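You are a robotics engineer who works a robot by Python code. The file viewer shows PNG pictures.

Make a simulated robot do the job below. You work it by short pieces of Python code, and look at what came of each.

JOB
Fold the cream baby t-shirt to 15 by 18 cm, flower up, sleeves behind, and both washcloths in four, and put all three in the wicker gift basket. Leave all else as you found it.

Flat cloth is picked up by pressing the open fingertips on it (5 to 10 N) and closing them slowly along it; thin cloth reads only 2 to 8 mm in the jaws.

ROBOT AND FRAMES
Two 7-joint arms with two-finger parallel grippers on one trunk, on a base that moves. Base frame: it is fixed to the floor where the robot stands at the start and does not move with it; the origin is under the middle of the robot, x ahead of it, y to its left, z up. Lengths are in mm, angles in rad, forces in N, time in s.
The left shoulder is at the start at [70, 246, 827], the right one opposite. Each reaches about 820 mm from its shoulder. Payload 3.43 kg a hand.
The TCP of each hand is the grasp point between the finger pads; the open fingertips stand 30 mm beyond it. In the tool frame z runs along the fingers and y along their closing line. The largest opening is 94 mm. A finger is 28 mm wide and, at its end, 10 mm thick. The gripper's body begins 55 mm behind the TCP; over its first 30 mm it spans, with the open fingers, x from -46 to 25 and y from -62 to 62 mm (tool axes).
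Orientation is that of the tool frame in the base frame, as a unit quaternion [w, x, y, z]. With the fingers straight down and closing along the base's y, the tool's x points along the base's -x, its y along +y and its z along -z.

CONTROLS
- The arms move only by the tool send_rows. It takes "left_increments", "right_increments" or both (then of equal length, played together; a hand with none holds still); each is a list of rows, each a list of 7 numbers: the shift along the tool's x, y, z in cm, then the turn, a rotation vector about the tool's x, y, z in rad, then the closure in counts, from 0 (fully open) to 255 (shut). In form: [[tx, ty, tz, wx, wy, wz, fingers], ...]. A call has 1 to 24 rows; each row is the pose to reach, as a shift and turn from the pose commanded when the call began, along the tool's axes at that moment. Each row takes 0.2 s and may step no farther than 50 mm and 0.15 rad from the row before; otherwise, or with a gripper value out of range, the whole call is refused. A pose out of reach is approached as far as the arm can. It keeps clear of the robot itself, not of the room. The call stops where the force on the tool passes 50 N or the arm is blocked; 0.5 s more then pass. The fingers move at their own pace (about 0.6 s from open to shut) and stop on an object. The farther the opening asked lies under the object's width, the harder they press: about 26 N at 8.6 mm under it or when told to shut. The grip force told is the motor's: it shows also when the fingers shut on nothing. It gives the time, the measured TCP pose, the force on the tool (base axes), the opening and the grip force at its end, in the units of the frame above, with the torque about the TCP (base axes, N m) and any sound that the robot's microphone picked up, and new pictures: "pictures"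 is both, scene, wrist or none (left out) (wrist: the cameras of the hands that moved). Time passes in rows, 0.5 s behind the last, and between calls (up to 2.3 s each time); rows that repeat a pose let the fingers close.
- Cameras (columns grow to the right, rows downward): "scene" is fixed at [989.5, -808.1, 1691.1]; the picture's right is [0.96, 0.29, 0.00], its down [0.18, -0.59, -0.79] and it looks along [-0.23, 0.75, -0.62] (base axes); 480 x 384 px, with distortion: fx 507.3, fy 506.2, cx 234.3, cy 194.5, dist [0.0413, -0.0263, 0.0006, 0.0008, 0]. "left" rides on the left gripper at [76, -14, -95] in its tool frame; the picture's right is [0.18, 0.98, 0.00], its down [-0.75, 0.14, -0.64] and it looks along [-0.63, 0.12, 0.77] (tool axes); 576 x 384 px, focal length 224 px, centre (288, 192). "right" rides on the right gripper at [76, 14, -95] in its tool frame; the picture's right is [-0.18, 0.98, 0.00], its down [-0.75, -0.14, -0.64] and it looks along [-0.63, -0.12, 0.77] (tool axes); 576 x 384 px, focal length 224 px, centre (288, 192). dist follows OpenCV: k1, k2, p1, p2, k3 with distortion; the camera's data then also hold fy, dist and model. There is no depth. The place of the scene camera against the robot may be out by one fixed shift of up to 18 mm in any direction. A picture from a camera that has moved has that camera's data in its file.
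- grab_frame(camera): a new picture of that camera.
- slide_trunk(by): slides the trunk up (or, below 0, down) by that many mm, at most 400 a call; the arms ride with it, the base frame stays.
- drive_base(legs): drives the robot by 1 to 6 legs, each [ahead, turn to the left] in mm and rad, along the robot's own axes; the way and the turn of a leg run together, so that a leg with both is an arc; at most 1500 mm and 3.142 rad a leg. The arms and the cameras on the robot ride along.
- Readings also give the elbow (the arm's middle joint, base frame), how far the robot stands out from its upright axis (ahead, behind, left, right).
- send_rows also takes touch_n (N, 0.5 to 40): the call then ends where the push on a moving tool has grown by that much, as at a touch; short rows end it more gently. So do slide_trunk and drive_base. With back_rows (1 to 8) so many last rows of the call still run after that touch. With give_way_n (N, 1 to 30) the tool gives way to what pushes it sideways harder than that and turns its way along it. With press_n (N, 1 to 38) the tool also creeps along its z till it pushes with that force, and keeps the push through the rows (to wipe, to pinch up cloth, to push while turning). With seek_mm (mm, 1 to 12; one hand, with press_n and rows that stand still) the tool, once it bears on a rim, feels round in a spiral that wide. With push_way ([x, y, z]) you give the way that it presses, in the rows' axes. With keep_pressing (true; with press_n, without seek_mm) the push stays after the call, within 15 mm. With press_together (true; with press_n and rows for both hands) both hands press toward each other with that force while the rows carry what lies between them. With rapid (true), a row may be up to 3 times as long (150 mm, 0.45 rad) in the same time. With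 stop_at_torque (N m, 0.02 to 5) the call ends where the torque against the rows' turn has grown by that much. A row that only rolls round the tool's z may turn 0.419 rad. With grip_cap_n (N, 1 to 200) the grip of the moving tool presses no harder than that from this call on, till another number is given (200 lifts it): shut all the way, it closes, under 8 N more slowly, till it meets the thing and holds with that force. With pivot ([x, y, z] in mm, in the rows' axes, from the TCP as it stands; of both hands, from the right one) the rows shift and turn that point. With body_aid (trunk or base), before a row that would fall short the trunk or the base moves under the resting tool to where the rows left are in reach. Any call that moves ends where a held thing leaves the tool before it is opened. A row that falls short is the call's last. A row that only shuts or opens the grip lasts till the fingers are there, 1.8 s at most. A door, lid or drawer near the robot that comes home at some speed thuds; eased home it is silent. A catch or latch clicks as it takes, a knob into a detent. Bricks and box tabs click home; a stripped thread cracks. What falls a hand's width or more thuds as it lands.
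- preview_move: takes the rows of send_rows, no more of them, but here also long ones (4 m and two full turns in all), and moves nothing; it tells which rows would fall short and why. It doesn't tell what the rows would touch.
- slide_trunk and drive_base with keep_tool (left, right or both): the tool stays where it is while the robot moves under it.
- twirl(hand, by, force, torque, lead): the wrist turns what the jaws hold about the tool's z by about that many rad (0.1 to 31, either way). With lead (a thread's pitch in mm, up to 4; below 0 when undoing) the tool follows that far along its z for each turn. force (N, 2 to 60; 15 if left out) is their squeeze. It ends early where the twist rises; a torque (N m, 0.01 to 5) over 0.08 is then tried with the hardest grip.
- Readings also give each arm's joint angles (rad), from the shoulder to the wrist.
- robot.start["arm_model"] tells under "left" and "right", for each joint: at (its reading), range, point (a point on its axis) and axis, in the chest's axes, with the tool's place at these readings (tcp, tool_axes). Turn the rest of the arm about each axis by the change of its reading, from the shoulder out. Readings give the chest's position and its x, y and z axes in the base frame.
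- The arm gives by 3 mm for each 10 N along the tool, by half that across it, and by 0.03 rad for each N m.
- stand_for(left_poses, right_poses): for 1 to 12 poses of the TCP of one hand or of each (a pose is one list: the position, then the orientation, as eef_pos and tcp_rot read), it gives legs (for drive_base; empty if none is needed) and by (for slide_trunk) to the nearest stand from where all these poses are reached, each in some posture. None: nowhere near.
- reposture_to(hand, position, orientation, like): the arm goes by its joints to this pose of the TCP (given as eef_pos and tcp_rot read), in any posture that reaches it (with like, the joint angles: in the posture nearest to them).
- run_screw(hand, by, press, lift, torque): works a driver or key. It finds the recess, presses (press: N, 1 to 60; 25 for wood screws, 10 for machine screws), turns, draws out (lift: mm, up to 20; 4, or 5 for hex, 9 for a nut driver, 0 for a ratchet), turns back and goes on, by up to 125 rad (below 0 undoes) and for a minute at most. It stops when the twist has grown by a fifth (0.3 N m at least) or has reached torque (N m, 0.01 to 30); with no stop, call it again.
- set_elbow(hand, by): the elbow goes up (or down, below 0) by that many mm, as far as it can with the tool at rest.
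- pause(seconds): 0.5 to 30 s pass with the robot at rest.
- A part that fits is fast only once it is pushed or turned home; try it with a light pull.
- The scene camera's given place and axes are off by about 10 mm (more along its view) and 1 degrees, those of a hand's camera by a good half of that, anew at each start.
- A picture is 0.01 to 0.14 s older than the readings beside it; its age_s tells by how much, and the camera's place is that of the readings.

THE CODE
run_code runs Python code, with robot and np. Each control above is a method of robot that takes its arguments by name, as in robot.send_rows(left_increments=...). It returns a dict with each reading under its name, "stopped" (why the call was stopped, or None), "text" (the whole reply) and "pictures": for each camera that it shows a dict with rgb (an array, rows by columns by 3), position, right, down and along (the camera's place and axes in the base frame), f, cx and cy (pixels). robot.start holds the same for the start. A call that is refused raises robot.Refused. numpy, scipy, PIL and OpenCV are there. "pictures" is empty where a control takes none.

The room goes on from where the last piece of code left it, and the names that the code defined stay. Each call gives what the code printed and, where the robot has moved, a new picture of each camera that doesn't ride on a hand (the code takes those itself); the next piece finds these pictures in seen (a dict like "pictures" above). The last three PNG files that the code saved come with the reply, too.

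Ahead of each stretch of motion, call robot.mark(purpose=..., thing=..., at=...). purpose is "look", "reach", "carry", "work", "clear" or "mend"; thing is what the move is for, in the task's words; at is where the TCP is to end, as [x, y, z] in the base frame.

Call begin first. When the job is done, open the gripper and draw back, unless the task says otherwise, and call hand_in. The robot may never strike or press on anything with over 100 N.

Request:
begin()

```text
The code runs in /workdir/runs/start0.
t: 0.0
left_eef_pos: [509.6, 291.2, 1002.2]
left_tcp_rot: [0.0, 0.001, 1.0, 0.0]
left_force: [0.0, 0.0, 0.0]
left_moment: [0.0, 0.0, 0.0]
left_gripper_width: 94.0
left_grasp_force: 0.0
left_joint angles: [2.693, 0.447, 0.66, 1.026, 0.298, -2.457, 1.218]
left_elbow: [208.0, 355.0, 1059.0]
right_eef_pos: [333.1, -132.9, 922.6]
right_tcp_rot: [-0.001, 0.0, 1.0, 0.0]
right_force: [0.0, 0.0, 0.0]
right_moment: [0.0, 0.0, 0.0]
right_gripper_width: 94.0
right_grasp_force: 0.0
right_joint angles: [2.639, 0.752, 1.304, 1.936, 0.093, -2.203, 1.944]
right_elbow: [188.1, -423.0, 1026.0]
trunk travel left (down, up): [-407.0, 433.0]
robot x, y, heading: [-1.6, 0.4, 0.004]
stands out: [570.0, 270.0, 430.0, 490.0]
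chest position: [0.1, 0.0, 827.0]
chest axes: [[1.0, 0.0, -0.0001], [0.0, 1.0, 0.0], [0.0001, 0.0, 1.0]]
at 0 s; pictures: scene
```

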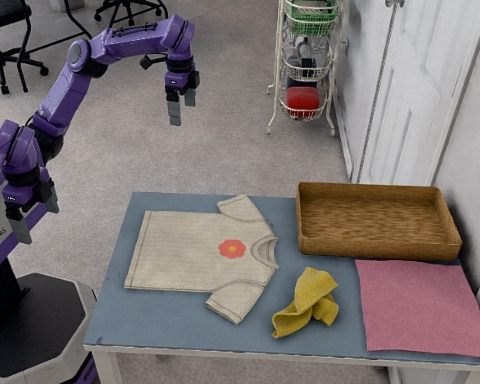

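```python
import numpy as np, cv2
from PIL import Image
print(robot.start.keys())
for k,v in robot.start.items():
    if k not in ('pictures','text'): print(k, v)
pics={}
for c in ('scene','left','right'):
    r=robot.grab_frame(camera=c)
    p=r['pictures'][c]; pics[c]=p
    print(c,{k:v for k,v in p.items() if k!='rgb'})
    im=Image.fromarray(p['rgb'])
    s=3 if c=='scene' else 2
    im.resize((im.width*s,im.height*s),Image.LANCZOS).save(f'{c}0.png')
```

```text
dict_keys(['stopped', 'text', 't', 'left_eef_pos', 'left_tcp_rot', 'left_force', 'left_moment', 'left_gripper_width', 'left_grasp_force', 'left_joint angles', 'left_elbow', 'right_eef_pos', 'right_tcp_rot', 'right_force', 'right_moment', 'right_gripper_width', 'right_grasp_force', 'right_joint angles', 'right_elbow', 'trunk travel left (down, up)', 'robot x, y, heading', 'stands out', 'chest position', 'chest axes', 'pictures', 'arm_model'])
stopped None
t 0.0
left_eef_pos [509.6, 291.2, 1002.2]
left_tcp_rot [0.0, 0.001, 1.0, 0.0]
left_force [0.0, 0.0, 0.0]
left_moment [0.0, 0.0, 0.0]
left_gripper_width 94.0
left_grasp_force 0.0
left_joint angles [2.693, 0.447, 0.66, 1.026, 0.298, -2.457, 1.218]
left_elbow [208.0, 355.0, 1059.0]
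right_eef_pos [333.1, -132.9, 922.6]
right_tcp_rot [-0.001, 0.0, 1.0, 0.0]
right_force [0.0, 0.0, 0.0]
right_moment [0.0, 0.0, 0.0]
right_gripper_width 94.0
right_grasp_force 0.0
right_joint angles [2.639, 0.752, 1.304, 1.936, 0.093, -2.203, 1.944]
right_elbow [188.1, -423.0, 1026.0]
trunk travel left (down, up) [-407.0, 433.0]
robot x, y, heading [-1.6, 0.4, 0.004]
stands out [570.0, 270.0, 430.0, 490.0]
chest position [0.1, 0.0, 827.0]
chest axes [[1.0, 0.0, -0.0001], [0.0, 1.0, 0.0], [0.0001, 0.0, 1.0]]
arm_model {'left': {'at': [2.69252, 0.44715, 0.66043, 1.02625, 0.2988, -2.4583, 1.21911], 'range': [[-1.15192, 2.96706], [-0.40143, 2.56563], [-2.56563, 2.56563], [0.03491, 2.51327], [-2.86234, 2.86234], [-2.86234, 2.86234], [-3.00197, 3.00197]], 'point': [[69.9, 177.0, 0.1], [69.9, 246.3, 0.1], [103.9, 283.8, 70.6], [207.8, 355.0, 232.2], [302.4, 347.8, 289.9], [509.3, 291.2, 365.4], [509.3, 291.2, 310.4]], 'axis': [[0.0, -1.0, 0.0], [-0.9009, 0.0, 0.4341], [-0.3914, -0.4324, -0.8123], [0.4044, 0.7121, -0.5739], [-0.9098, 0.2491, -0.3319], [-0.8135, -0.2974, 0.4998], [-0.0006, 0.0003, 1.0]], 'slides': [False, False, False, False, False, False, False], 'tcp': [509.4, 291.1, 175.4], 'tool_axes': [[-1.0, 0.001, -0.0006], [0.001, 1.0, -0.0003], [0.0006, -0.0003, -1.0]]}, 'right': {'at': [2.63807, 0.75154, 1.30463, 1.93487, 0.09198, -2.20295, 1.94447], 'range': [[-1.15192, 2.96706], [-0.40143, 2.56563], [-2.56563, 2.56563], [0.03491, 2.51327], [-2.86234, 2.86234], [-2.86234, 2.86234], [-3.00197, 3.00197]], 'point': [[69.9, -177.1, 0.1], [69.9, -246.3, 0.1], [100.5, -305.6, 55.7], [188.2, -423.1, 198.7], [245.2, -338.1, 241.8], [333.2, -133.0, 285.7], [333.1, -133.0, 230.7]], 'axis': [[0.0, -1.0, 0.0], [0.8759, 0.0, -0.4824], [0.3524, -0.6828, 0.6399], [-0.7584, 0.1922, 0.6228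], [0.3868, 0.9018, 0.1929], [0.8058, 0.3161, -0.5008], [-0.0009, 0.0004, -1.0]], 'slides': [False, False, False, False, False, False, False], 'tcp': [333.0, -132.9, 95.7], 'tool_axes': [[-1.0, 0.0002, 0.0009], [0.0002, 1.0, 0.0004], [-0.0009, 0.0004, -1.0]]}}
scene {'position': array([ 989.5, -808.1, 1691.1]), 'right': array([0.9573, 0.2892, 0.    ]), 'down': array([ 0.1785, -0.5908, -0.7868]), 'along': array([-0.2275,  0.7532, -0.6172]), 'f': 507.3, 'cx': 234.3, 'cy': 194.5, 'fy': 506.2, 'dist': array([ 0.0413, -0.0263,  0.0006,  0.0008,  0.    ]), 'model': 'radial', 'age_s': 0.108}
left {'position': array([ 433.2,  278.1, 1097.1]), 'right': array([-1.840e-01,  9.829e-01, -3.000e-04]), 'down': array([0.7542, 0.1414, 0.6414]), 'along': array([ 0.6305,  0.1179, -0.7673]), 'f': 224.1, 'cx': 288.0, 'cy': 192.0, 'age_s': 0.133}
right {'position': array([ 257.3, -118.4, 1017.3]), 'right': array([ 0.1832,  0.9831, -0.    ]), 'down': array([ 0.7553, -0.1407,  0.6402]), 'along': array([ 0.6293, -0.1173, -0.7683]), 'f': 224.1, 'cx': 288.0, 'cy': 192.0, 'age_s': 0.139}
at 0 s; pictures: scene0.png, left0.png, right0.png
```

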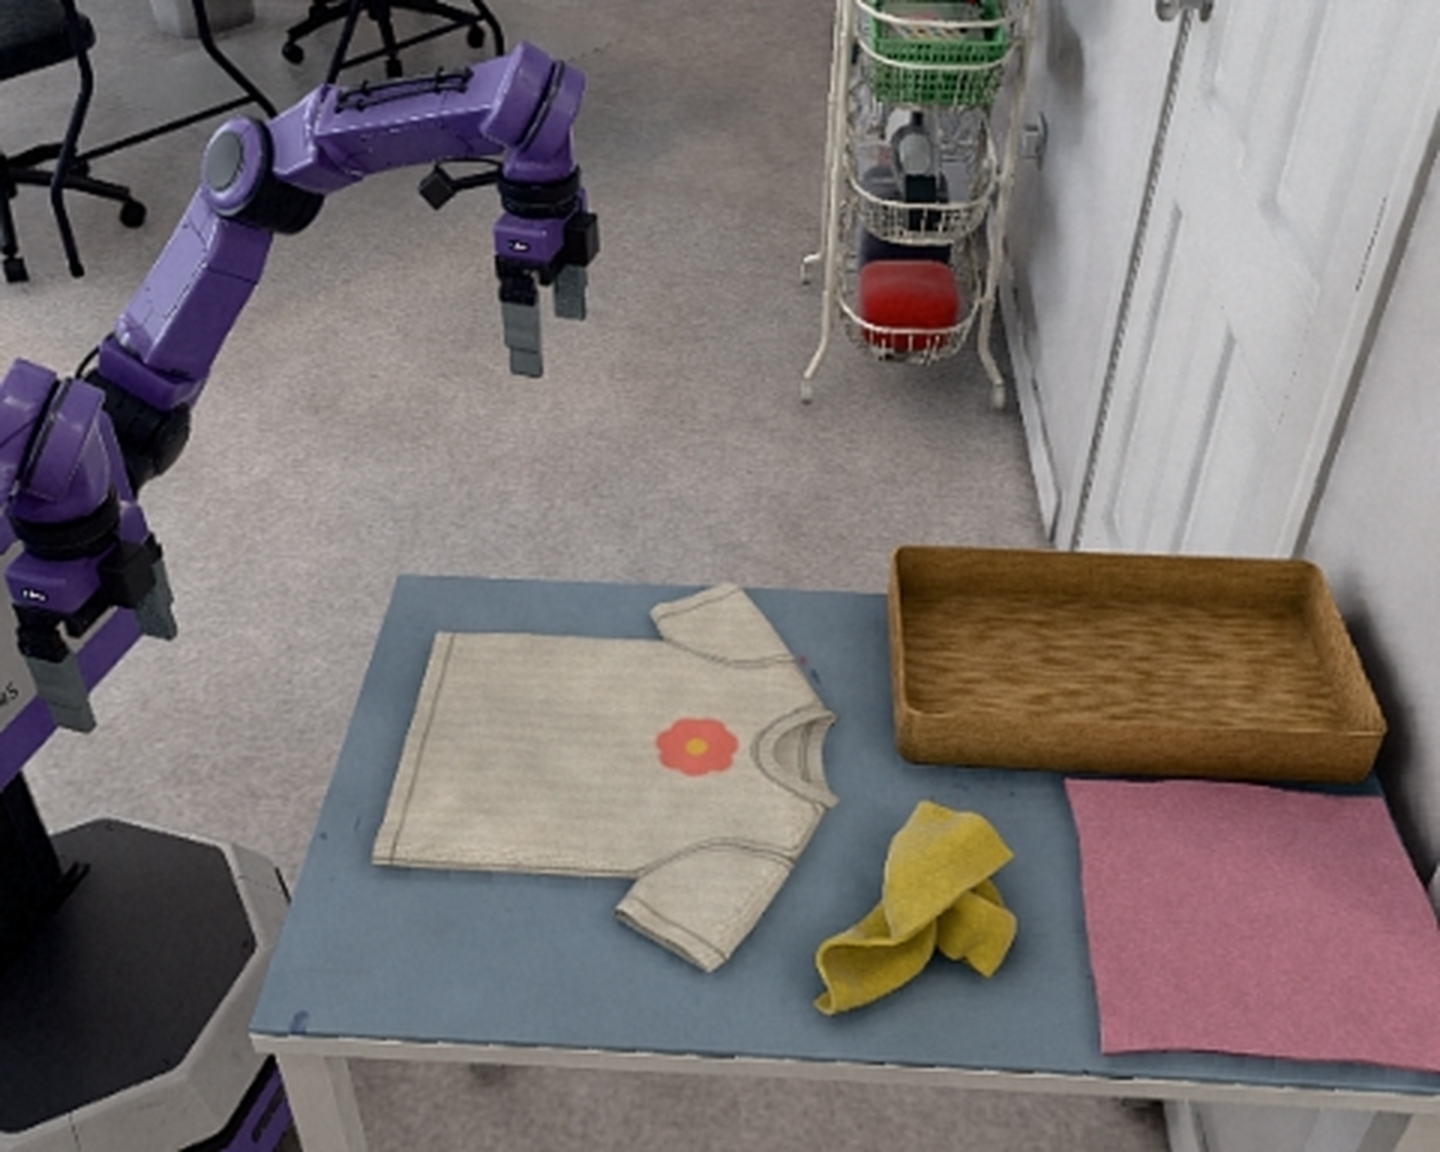

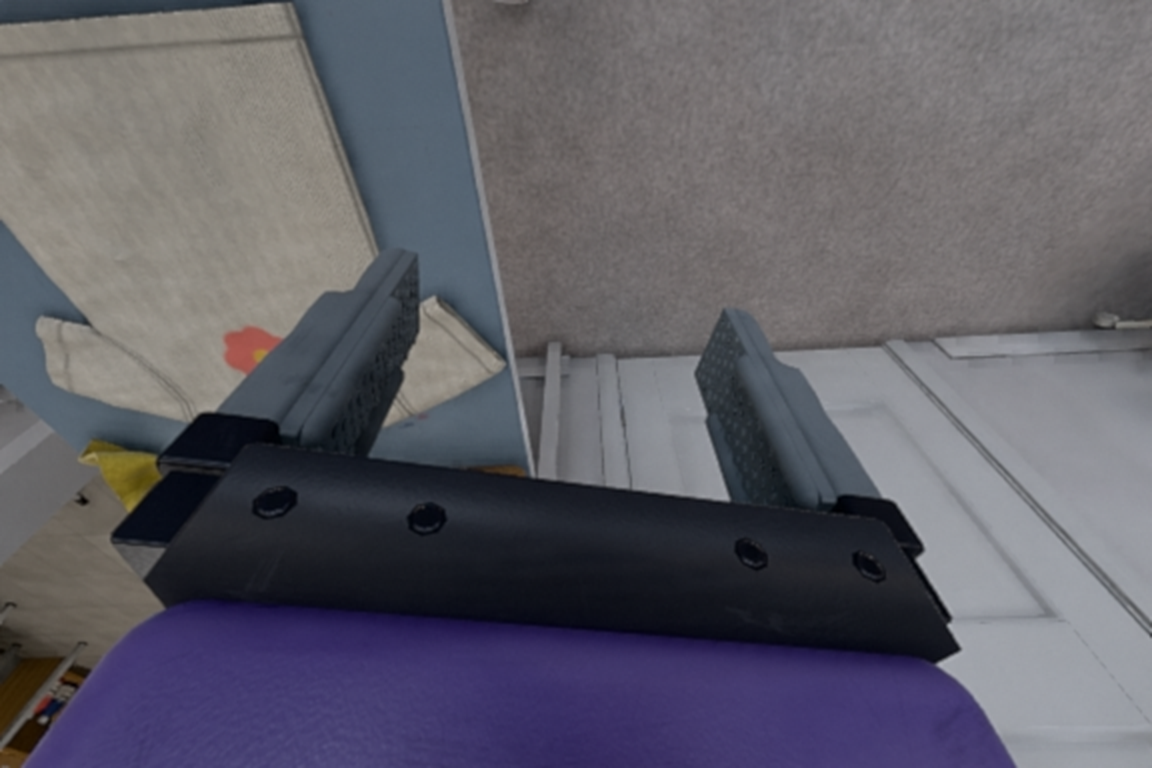

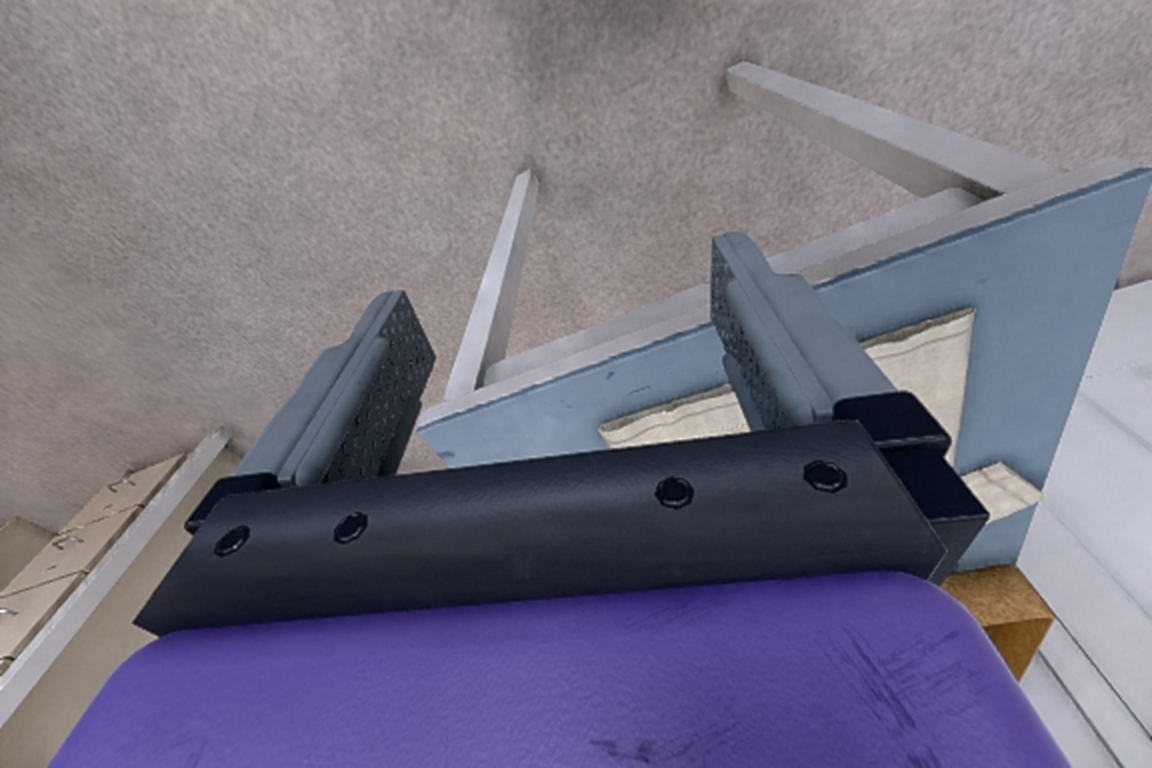

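```python
def ray(p,u,v):
    if 'dist' in p:
        K=np.array([[p['f'],0,p['cx']],[0,p['fy'],p['cy']],[0,0,1]])
        x,y=cv2.undistortPoints(np.array([[[u,v]]],float),K,np.array(p['dist'],float))[0,0]
    else:
        x=(u-p['cx'])/p['f']; y=(v-p['cy'])/p['f']
    d=x*np.array(p['right'])+y*np.array(p['down'])+np.array(p['along'])
    return np.array(p['position'],float), d/np.linalg.norm(d)
def onz(p,u,v,z):
    o,d=ray(p,u,v); return o+d*(z-o[2])/d[2]
def tri(obs):
    A=np.zeros((3,3));b=np.zeros(3);rs=[]
    for p,u,v in obs:
        o,d=ray(p,u,v);M=np.eye(3)-np.outer(d,d);A+=M;b+=M@o;rs.append((o,M))
    X=np.linalg.solve(A,b)
    return X,[round(float(np.linalg.norm(M@(X-o))),1) for o,M in rs]
def proj(p,X):
    X=np.asarray(X,float); d=X-np.array(p['position'])
    x=d@np.array(p['right']);y=d@np.array(p['down']);z=d@np.array(p['along'])
    x=x/z;y=y/z
    if 'dist' in p:
        k1,k2,p1,p2,k3=p['dist'];r2=x*x+y*y;f=1+k1*r2+k2*r2*r2+k3*r2**3
        x,y=x*f+2*p1*x*y+p2*(r2+2*x*x), y*f+p1*(r2+2*y*y)+2*p2*x*y
        return p['f']*x+p['cx'],p['fy']*y+p['cy']
    return p['f']*x+p['cx'],p['f']*y+p['cy']
S,L,R=pics['scene'],pics['left'],pics['right']
def s(u,v):return (S,(u+.5)/3-.5,(v+.5)/3-.5)
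def l(u,v):return (L,(u+.5)/2-.5,(v+.5)/2-.5)
def r_(u,v):return (R,(u+.5)/2-.5,(v+.5)/2-.5)
pts={'hemL':[s(437,632),l(291,3),r_(975,309)],
'hemL_LR':[l(291,3),r_(975,309)],
'hemR':[s(373,864),r_(600,430)],
'tabL':[s(399,575),r_(1150,170)],
'tabR':[s(250,1032),r_(418,430)],
'slL1':[s(652,610),l(433,297),r_(1000,462)],
'slL1_LR':[l(433,297),r_(1000,462)],
'slL2':[s(733,583),l(505,365),r_(1040,495)],
'slL2_LR':[l(505,365),r_(1040,495)],
'flower':[s(696,746),l(262,356)],
'slR1':[s(615,911),l(39,318)],
'slR2':[s(711,971),l(50,381)],
}
np.set_printoptions(precision=1,suppress=True)
for k,o in pts.items(): print(k,*tri(o))
```

```text
hemL [452.4 125.  782.3] [24.6, 6.6, 25.6]
hemL_LR [458.9 115.3 754.5] [2.1, 2.1]
hemR [ 506.8 -132.8  785.1] [15.8, 15.8]
tabL [378.2 190.  780. ] [27.7, 27.7]
tabR [ 486.7 -279.1  772.6] [8.6, 8.6]
slL1 [624.2 203.9 782.9] [29.3, 4.7, 27.0]
slL1_LR [634.9 195.1 756.4] [5.0, 5.0]
slL2 [685.7 264.8 780.1] [31.1, 5.2, 27.3]
slL2_LR [701.7 260.2 751.1] [3.7, 3.7]
flower [709.6  64.3 795.1] [10.0, 10.0]
slR1 [ 703.7 -109.5  786.9] [4.7, 4.7]
slR2 [ 784.8 -142.   783. ] [9.0, 9.0]
at 0 s; pictures: none, as the robot has not moved
```

```python
from PIL import ImageDraw
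def crop(p,box,sc,name=None,marks=()):
    im=Image.fromarray(p['rgb']).crop(box); im=im.resize((im.width*sc,im.height*sc),Image.BICUBIC)
    d=ImageDraw.Draw(im)
    for X in marks:
        u,v=proj(p,X) if len(X)==3 else X
        x=(u-box[0]+.5)*sc;y=(v-box[1]+.5)*sc
        d.ellipse([x-3,y-3,x+3,y+3],outline=(255,0,0))
    if name: im.save(name)
    return im
def tips(P):
    return [np.array(P)+[dx,sy*dy,-30] for dx in(-14,14) for dy in (47,57) for sy in(-1,1)]
a=crop(S,(150,60,214,135),10,None,tips([509.6,291.2,1002.2]))
b=crop(S,(0,175,70,250),10,None,tips([333.1,-132.9,922.6]))
im=Image.new('RGB',(a.width+b.width,a.height));im.paste(a,(0,0));im.paste(b,(a.width,0));im.save('c.png')
crop(L,(140,100,440,270),4,'cl.png',tips([509.6,291.2,1002.2]))
crop(R,(140,100,440,270),4,'cr.png',tips([333.1,-132.9,922.6]))
```

```text
at 0 s; pictures: c.png, cl.png, cr.png
```

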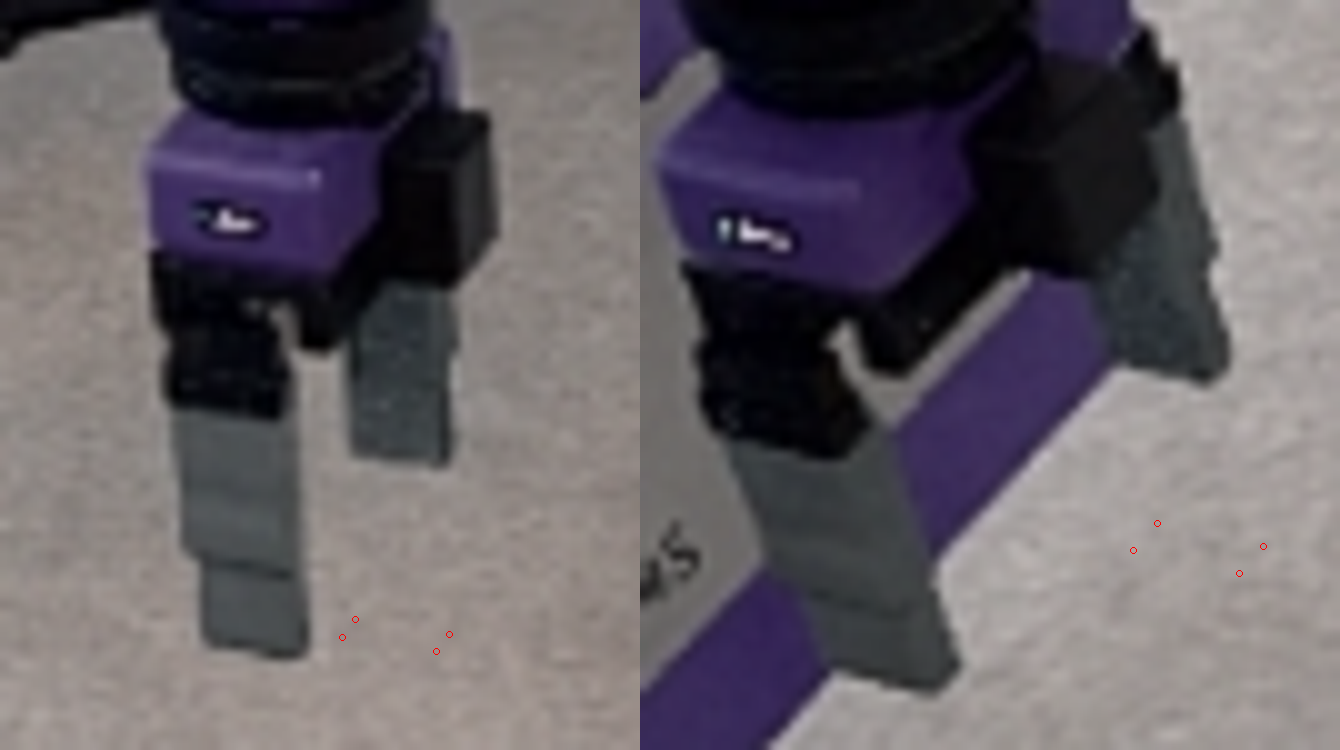

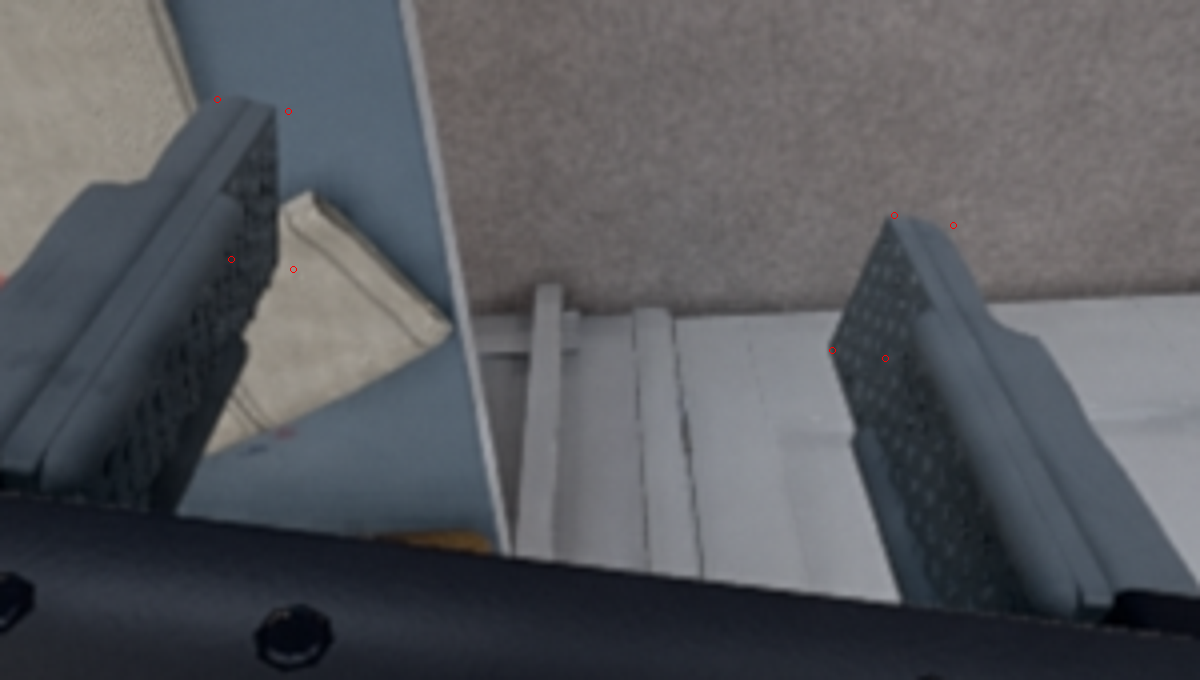

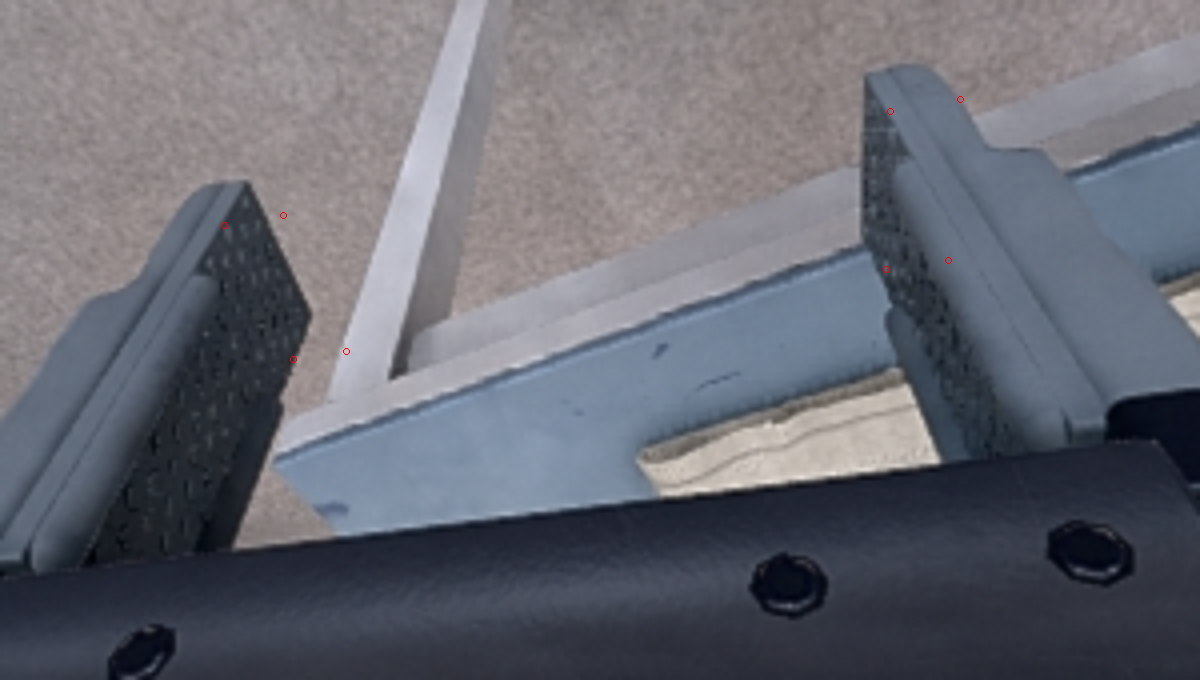

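```python
from scipy.optimize import least_squares
from scipy.spatial.transform import Rotation as Rot
def corr(p,c):
    q=dict(p); M=np.array([p['right'],p['down'],p['along']],float).T
    U,_,Vt=np.linalg.svd(M); M=U@Vt
    q['position']=np.array(p['position'])+M@c[:3]
    M2=M@Rot.from_rotvec(c[3:6]).as_matrix()
    q['right'],q['down'],q['along']=M2.T
    return q
def cp(o,sc,x,y): return ((x+.5)/sc-.5+o[0],(y+.5)/sc-.5+o[1])
PL=np.array([509.6,291.2,1002.2]);PR=np.array([333.1,-132.9,922.6])
known=[ # cam, pic, X, uv, sigma px
('scene',S,PL+[-14,-56,-30],cp((150,60),10,203,645),.6),('scene',S,PL+[14,-56,-30],cp((150,60),10,303,658),.6),
('scene',S,PL+[-14,47,-30],cp((150,60),10,353,455),.6),('scene',S,PL+[14,47,-30],cp((150,60),10,445,466),.6),
('scene',S,PR+[-14,-56,-30],cp((0,175),10,193,672),.6),('scene',S,PR+[14,-56,-30],cp((0,175),10,298,694),.6),
('scene',S,PR+[-14,47,-30],cp((0,175),10,472,365),.6),('scene',S,PR+[14,47,-30],cp((0,175),10,572,385),.6),
('left',L,PL+[-14,-47,-30],cp((140,100),4,276,106),1),('left',L,PL+[14,-47,-30],cp((140,100),4,278,262),1),
('left',L,PL+[-14,47,-30],cp((140,100),4,890,215),1),('left',L,PL+[14,47,-30],cp((140,100),4,829,347),1),
('right',R,PR+[-14,-47,-30],cp((140,100),4,246,181),1),('right',R,PR+[14,-47,-30],cp((140,100),4,311,316),1),
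('right',R,PR+[-14,47,-30],cp((140,100),4,866,74),1),('right',R,PR+[14,47,-30],cp((140,100),4,861,232),1)]
a=crop(S,(70,180,290,360),6,'c.png')
crop(L,(0,0,290,250),4,'cl.png')
crop(R,(200,70,576,320),4,'cr.png')
```

```text
at 0 s; pictures: c.png, cl.png, cr.png
```

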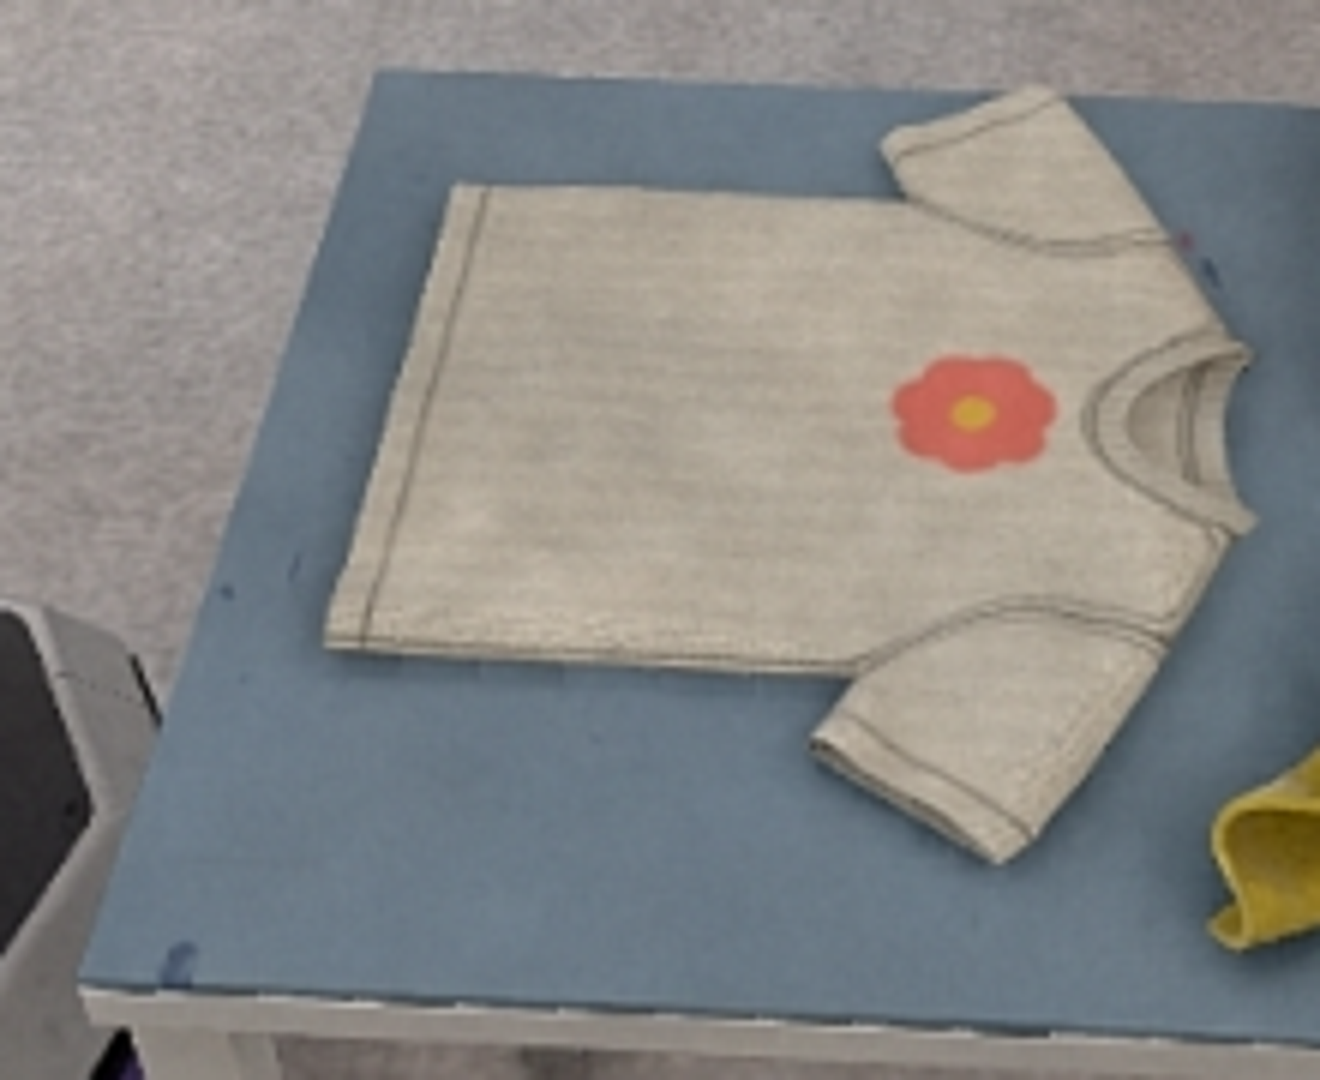

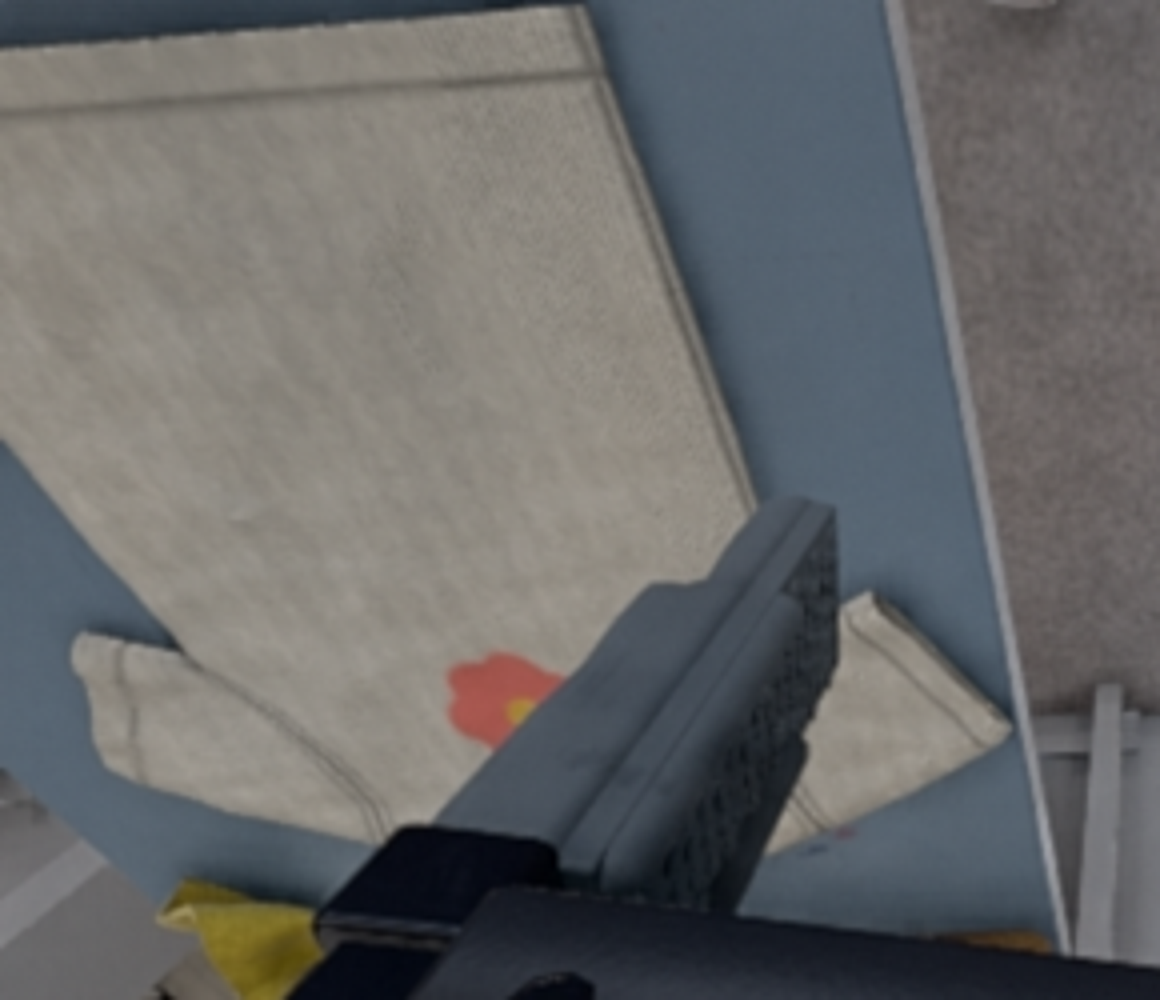

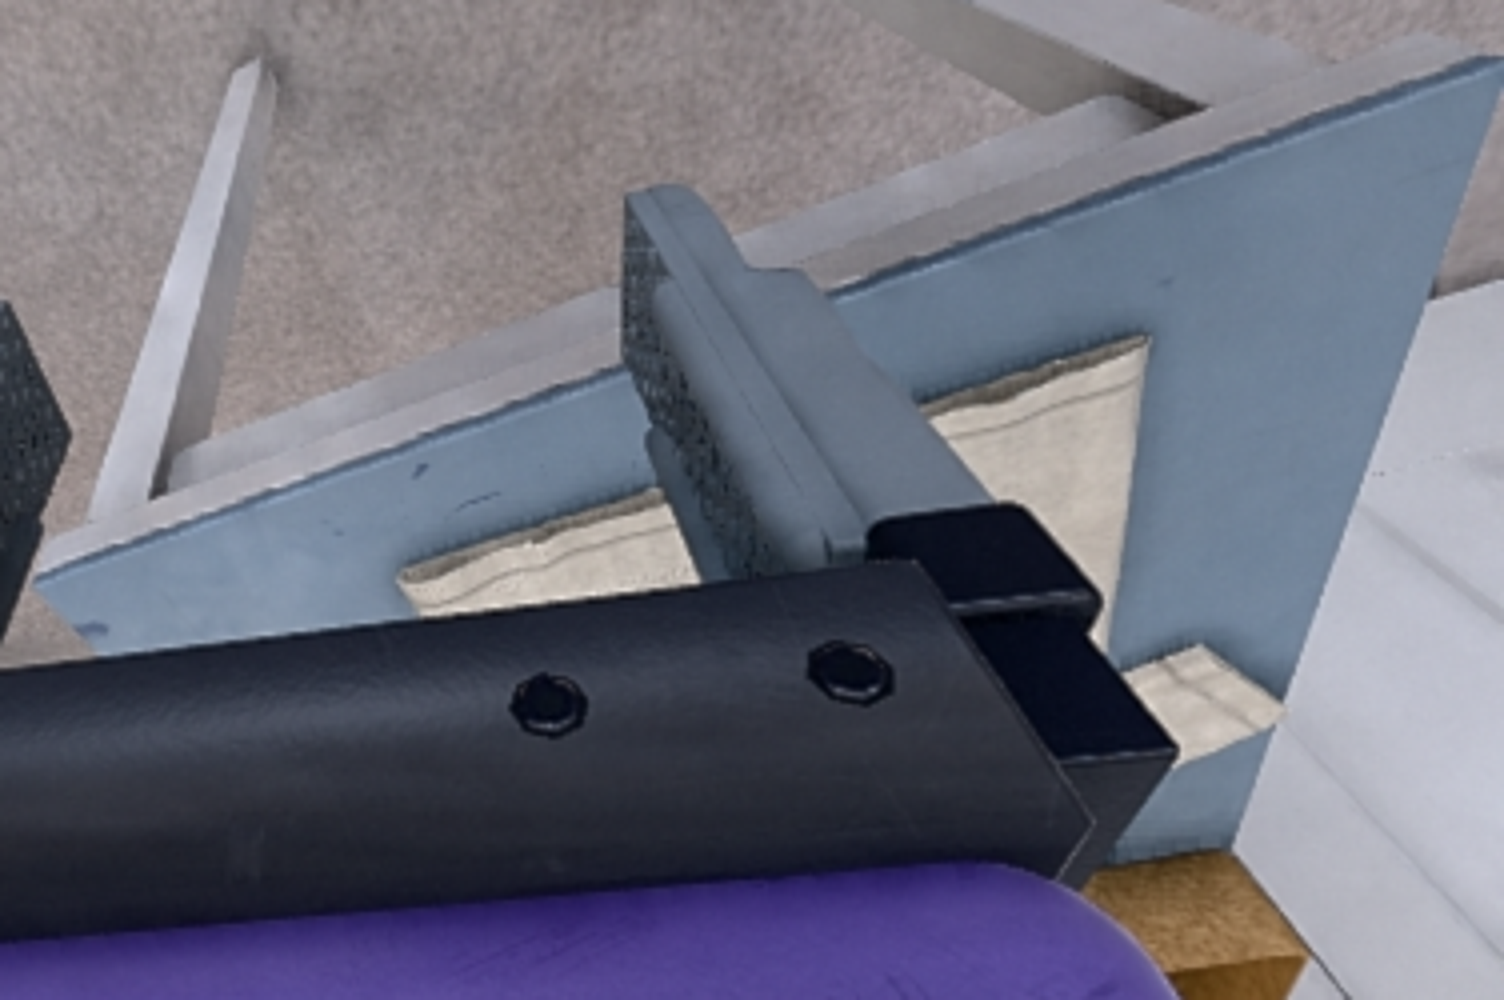

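```python
s=lambda x,y:('scene',S,cp((70,180),6,x,y))
l=lambda x,y:('left',L,cp((0,0),4,x,y))
r_=lambda x,y:('right',R,cp((200,70),4,x,y))
# name, height over table (mean, sigma), obs
ties=[('hemL',(5,4),[s(453,184),l(583,5),r_(1150,337)]),
('hemR',(6,4),[s(325,640),r_(398,576)]),
('tabL',(0,.5),[s(375,71),r_(1506,60)]),
('tabR',(0,.5),[s(80,982),r_(36,581)]),
('slL1',(8,5),[s(880,143),l(870,594),r_(1200,646)]),
('slL2',(6,4),[s(1045,86),l(1012,728),r_(1285,712)]),
('flower',(8,4),[s(972,412),l(527,715)]),
('armR',(6,4),[s(853,676),l(185,655)]),
('slR2',(6,4),[s(1003,864),l(104,765)]),
('spot',(0,.5),[s(1186,241),l(845,833)]),
('spot2',(0,.5),[s(1210,271),l(815,849)]),
('spot3',(0,.5),[s(227,592),r_(421,470)]),
('spot4',(0,.5),[s(295,568),r_(470,501)]),
('spot5',(0,.5),[s(178,962),r_(93,630)]),
('spot6',(0,.5),[s(420,178),r_(1165,282)]),
]
cams=['scene','left','right']
def fit(known,ties,zobs=None):
    X0=[onz(t[2][0][1],*t[2][0][2],760) for t in ties]
    x0=np.r_[np.zeros(18),760,np.ravel(X0)]
    def res(x):
        C={c:x[6*i:6*i+6] for i,c in enumerate(cams)};z=x[18];out=[]
        out+=list(C['scene']/[14,14,18,.016,.016,.016])
        for c in('left','right'): out+=list(C[c]/[5,5,6,.01,.01,.01])
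        if zobs: out.append((z-zobs)/1.)
        for c,p,X,uv,sg in known: out+=list((np.array(proj(corr(p,C[c]),X))-uv)/sg)
        for i,(n,(h,sh),obs) in enumerate(ties):
            X=x[19+3*i:22+3*i]; out.append((X[2]-z-h)/sh)
            for c,p,uv in obs: out+=list((np.array(proj(corr(p,C[c]),X))-uv)/(.6 if c=='scene' else 1))
        return np.array(out)
    f=least_squares(res,x0,x_scale='jac',loss='soft_l1')
    return f
f=fit(known,ties)
np.set_printoptions(precision=3,suppress=True)
C={c:f.x[6*i:6*i+6] for i,c in enumerate(cams)};ZT=f.x[18]
print(C,ZT,np.sqrt(np.mean(f.fun**2)),np.abs(f.fun).max())
cov=np.linalg.inv(f.jac.T@f.jac);print(np.sqrt(np.diag(cov))[:25])
np.set_printoptions(precision=1,suppress=True)
for i,t in enumerate(ties): print(t[0],f.x[19+3*i:22+3*i])
def top(p,cam,box,z,sc=1.0,name=None,grid=50,ang=0,org=(0,0)):
    # top view; picture right = +x', up = +y' of frame rotated by ang about org
    q=corr(p,C[cam]); x0,x1,y0,y1=box
    xs=x0+(np.arange(int((x1-x0)*sc))+.5)/sc; ys=y1-(np.arange(int((y1-y0)*sc))+.5)/sc
    A,B=np.meshgrid(xs,ys);ca,sa=np.cos(ang),np.sin(ang)
    P=np.stack([org[0]+ca*A-sa*B,org[1]+sa*A+ca*B,np.full_like(A,z)],-1)
    u,v=proj(q,P); dep=(P-q['position'])@q['along']; u=np.where(dep>10,u,-9)
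    im=Image.fromarray(cv2.remap(np.ascontiguousarray(p['rgb']),u.astype('f4'),v.astype('f4'),cv2.INTER_CUBIC))
    d=ImageDraw.Draw(im,'RGBA')
    if grid:
        for x in range(int(np.ceil(x0/grid))*grid,int(x1),grid):
            d.line([(x-x0)*sc,0,(x-x0)*sc,im.height],fill=(255,255,255,60));d.text(((x-x0)*sc+2,2),str(x),fill=(255,255,0))
        for y in range(int(np.ceil(y0/grid))*grid,int(y1),grid):
            d.line([0,(y1-y)*sc,im.width,(y1-y)*sc],fill=(255,255,255,60));d.text((2,(y1-y)*sc+2),str(y),fill=(255,255,0))
    if name: im.save(name)
    return im
top(S,'scene',(300,1500,-400,600),ZT+3,1.2,'top.png')
```

```text
{'scene': array([-4.229,  8.358, 22.584, -0.026,  0.002, -0.012]), 'left': array([ 0.869,  1.328,  1.952,  0.008,  0.003, -0.007]), 'right': array([ 3.376,  3.325,  1.669, -0.014,  0.009, -0.002])} 758.6801060066272 0.5762331193051292 1.9678029123343304
[8.32  8.883 3.992 0.006 0.006 0.004 1.094 1.019 1.008 0.006 0.006 0.005
 0.788 1.249 1.055 0.008 0.004 0.004 1.558 1.528 1.638 1.82  1.891 1.634
 2.093]
hemL [460.3 118.  761.7]
hemR [ 524.6 -142.1  765. ]
tabL [386.  182.5 758.6]
tabR [ 509.5 -297.   758.4]
slL1 [632.5 198.5 765.6]
slL2 [692.6 261.3 764.5]
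flower [724.2  45.9 767.6]
armR [721.8 -96.1 763.5]
slR2 [ 800.  -162.6  765.4]
spot [780.5 183.4 758.7]
spot2 [795.3 167.7 758.7]
spot3 [ 474.9 -126.8  758.7]
spot4 [ 494.3 -109.1  758.8]
spot5 [ 539.  -281.3  758.7]
spot6 [441.  117.4 758.8]
at 0 s; pictures: top.png
```

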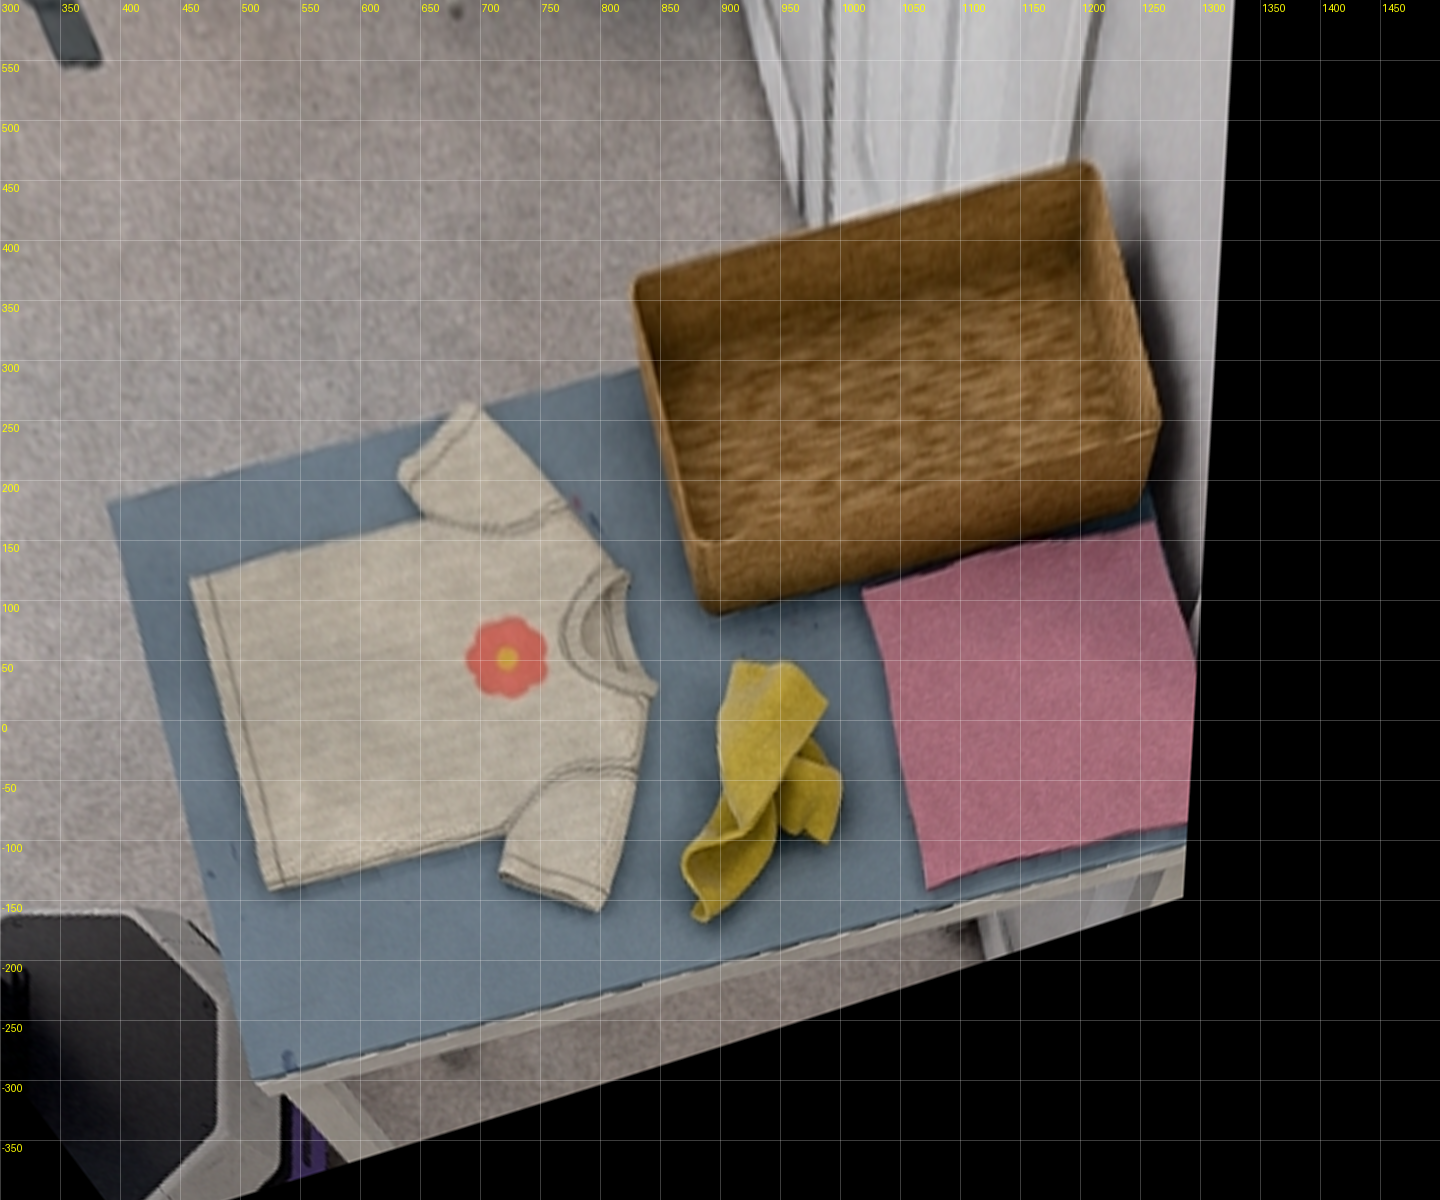

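```python
ANG=np.arctan2(509.5-386,182.5+297);ORG=np.array([509.5,-297.]);print(ANG,np.degrees(ANG))
def T2B(u,v,h=0): 
    c,s_=np.cos(ANG),np.sin(ANG); return np.array([ORG[0]+c*u-s_*v,ORG[1]+s_*u+c*v,ZT+h])
def B2T(X):
    c,s_=np.cos(ANG),np.sin(ANG); d=np.array(X[:2])-ORG; return np.array([c*d[0]+s_*d[1],-s_*d[0]+c*d[1],X[2]-ZT])
def ttop(p,cam,box=(-50,950,-50,600),h=3,sc=1.5,name='top.png',grid=50): return top(p,cam,box,ZT+h,sc,name,grid,ANG,ORG)
def avg(cam,n=6):
    ps=[robot.grab_frame(camera=cam)['pictures'][cam] for _ in range(n)]
    p=dict(ps[-1]);p['rgb']=np.mean([q['rgb'] for q in ps],0).round().astype('u1');return p
S1=avg('scene')
ttop(S1,'scene')
crop(S1,(260,170,480,384),6,'c.png')
ttop(S1,'scene',(0,450,50,520),6,2.5,'shirt.png')
```

```text
0.25208116431674976 14.44318681009357
at 0 s; pictures: top.png, c.png, shirt.png
```

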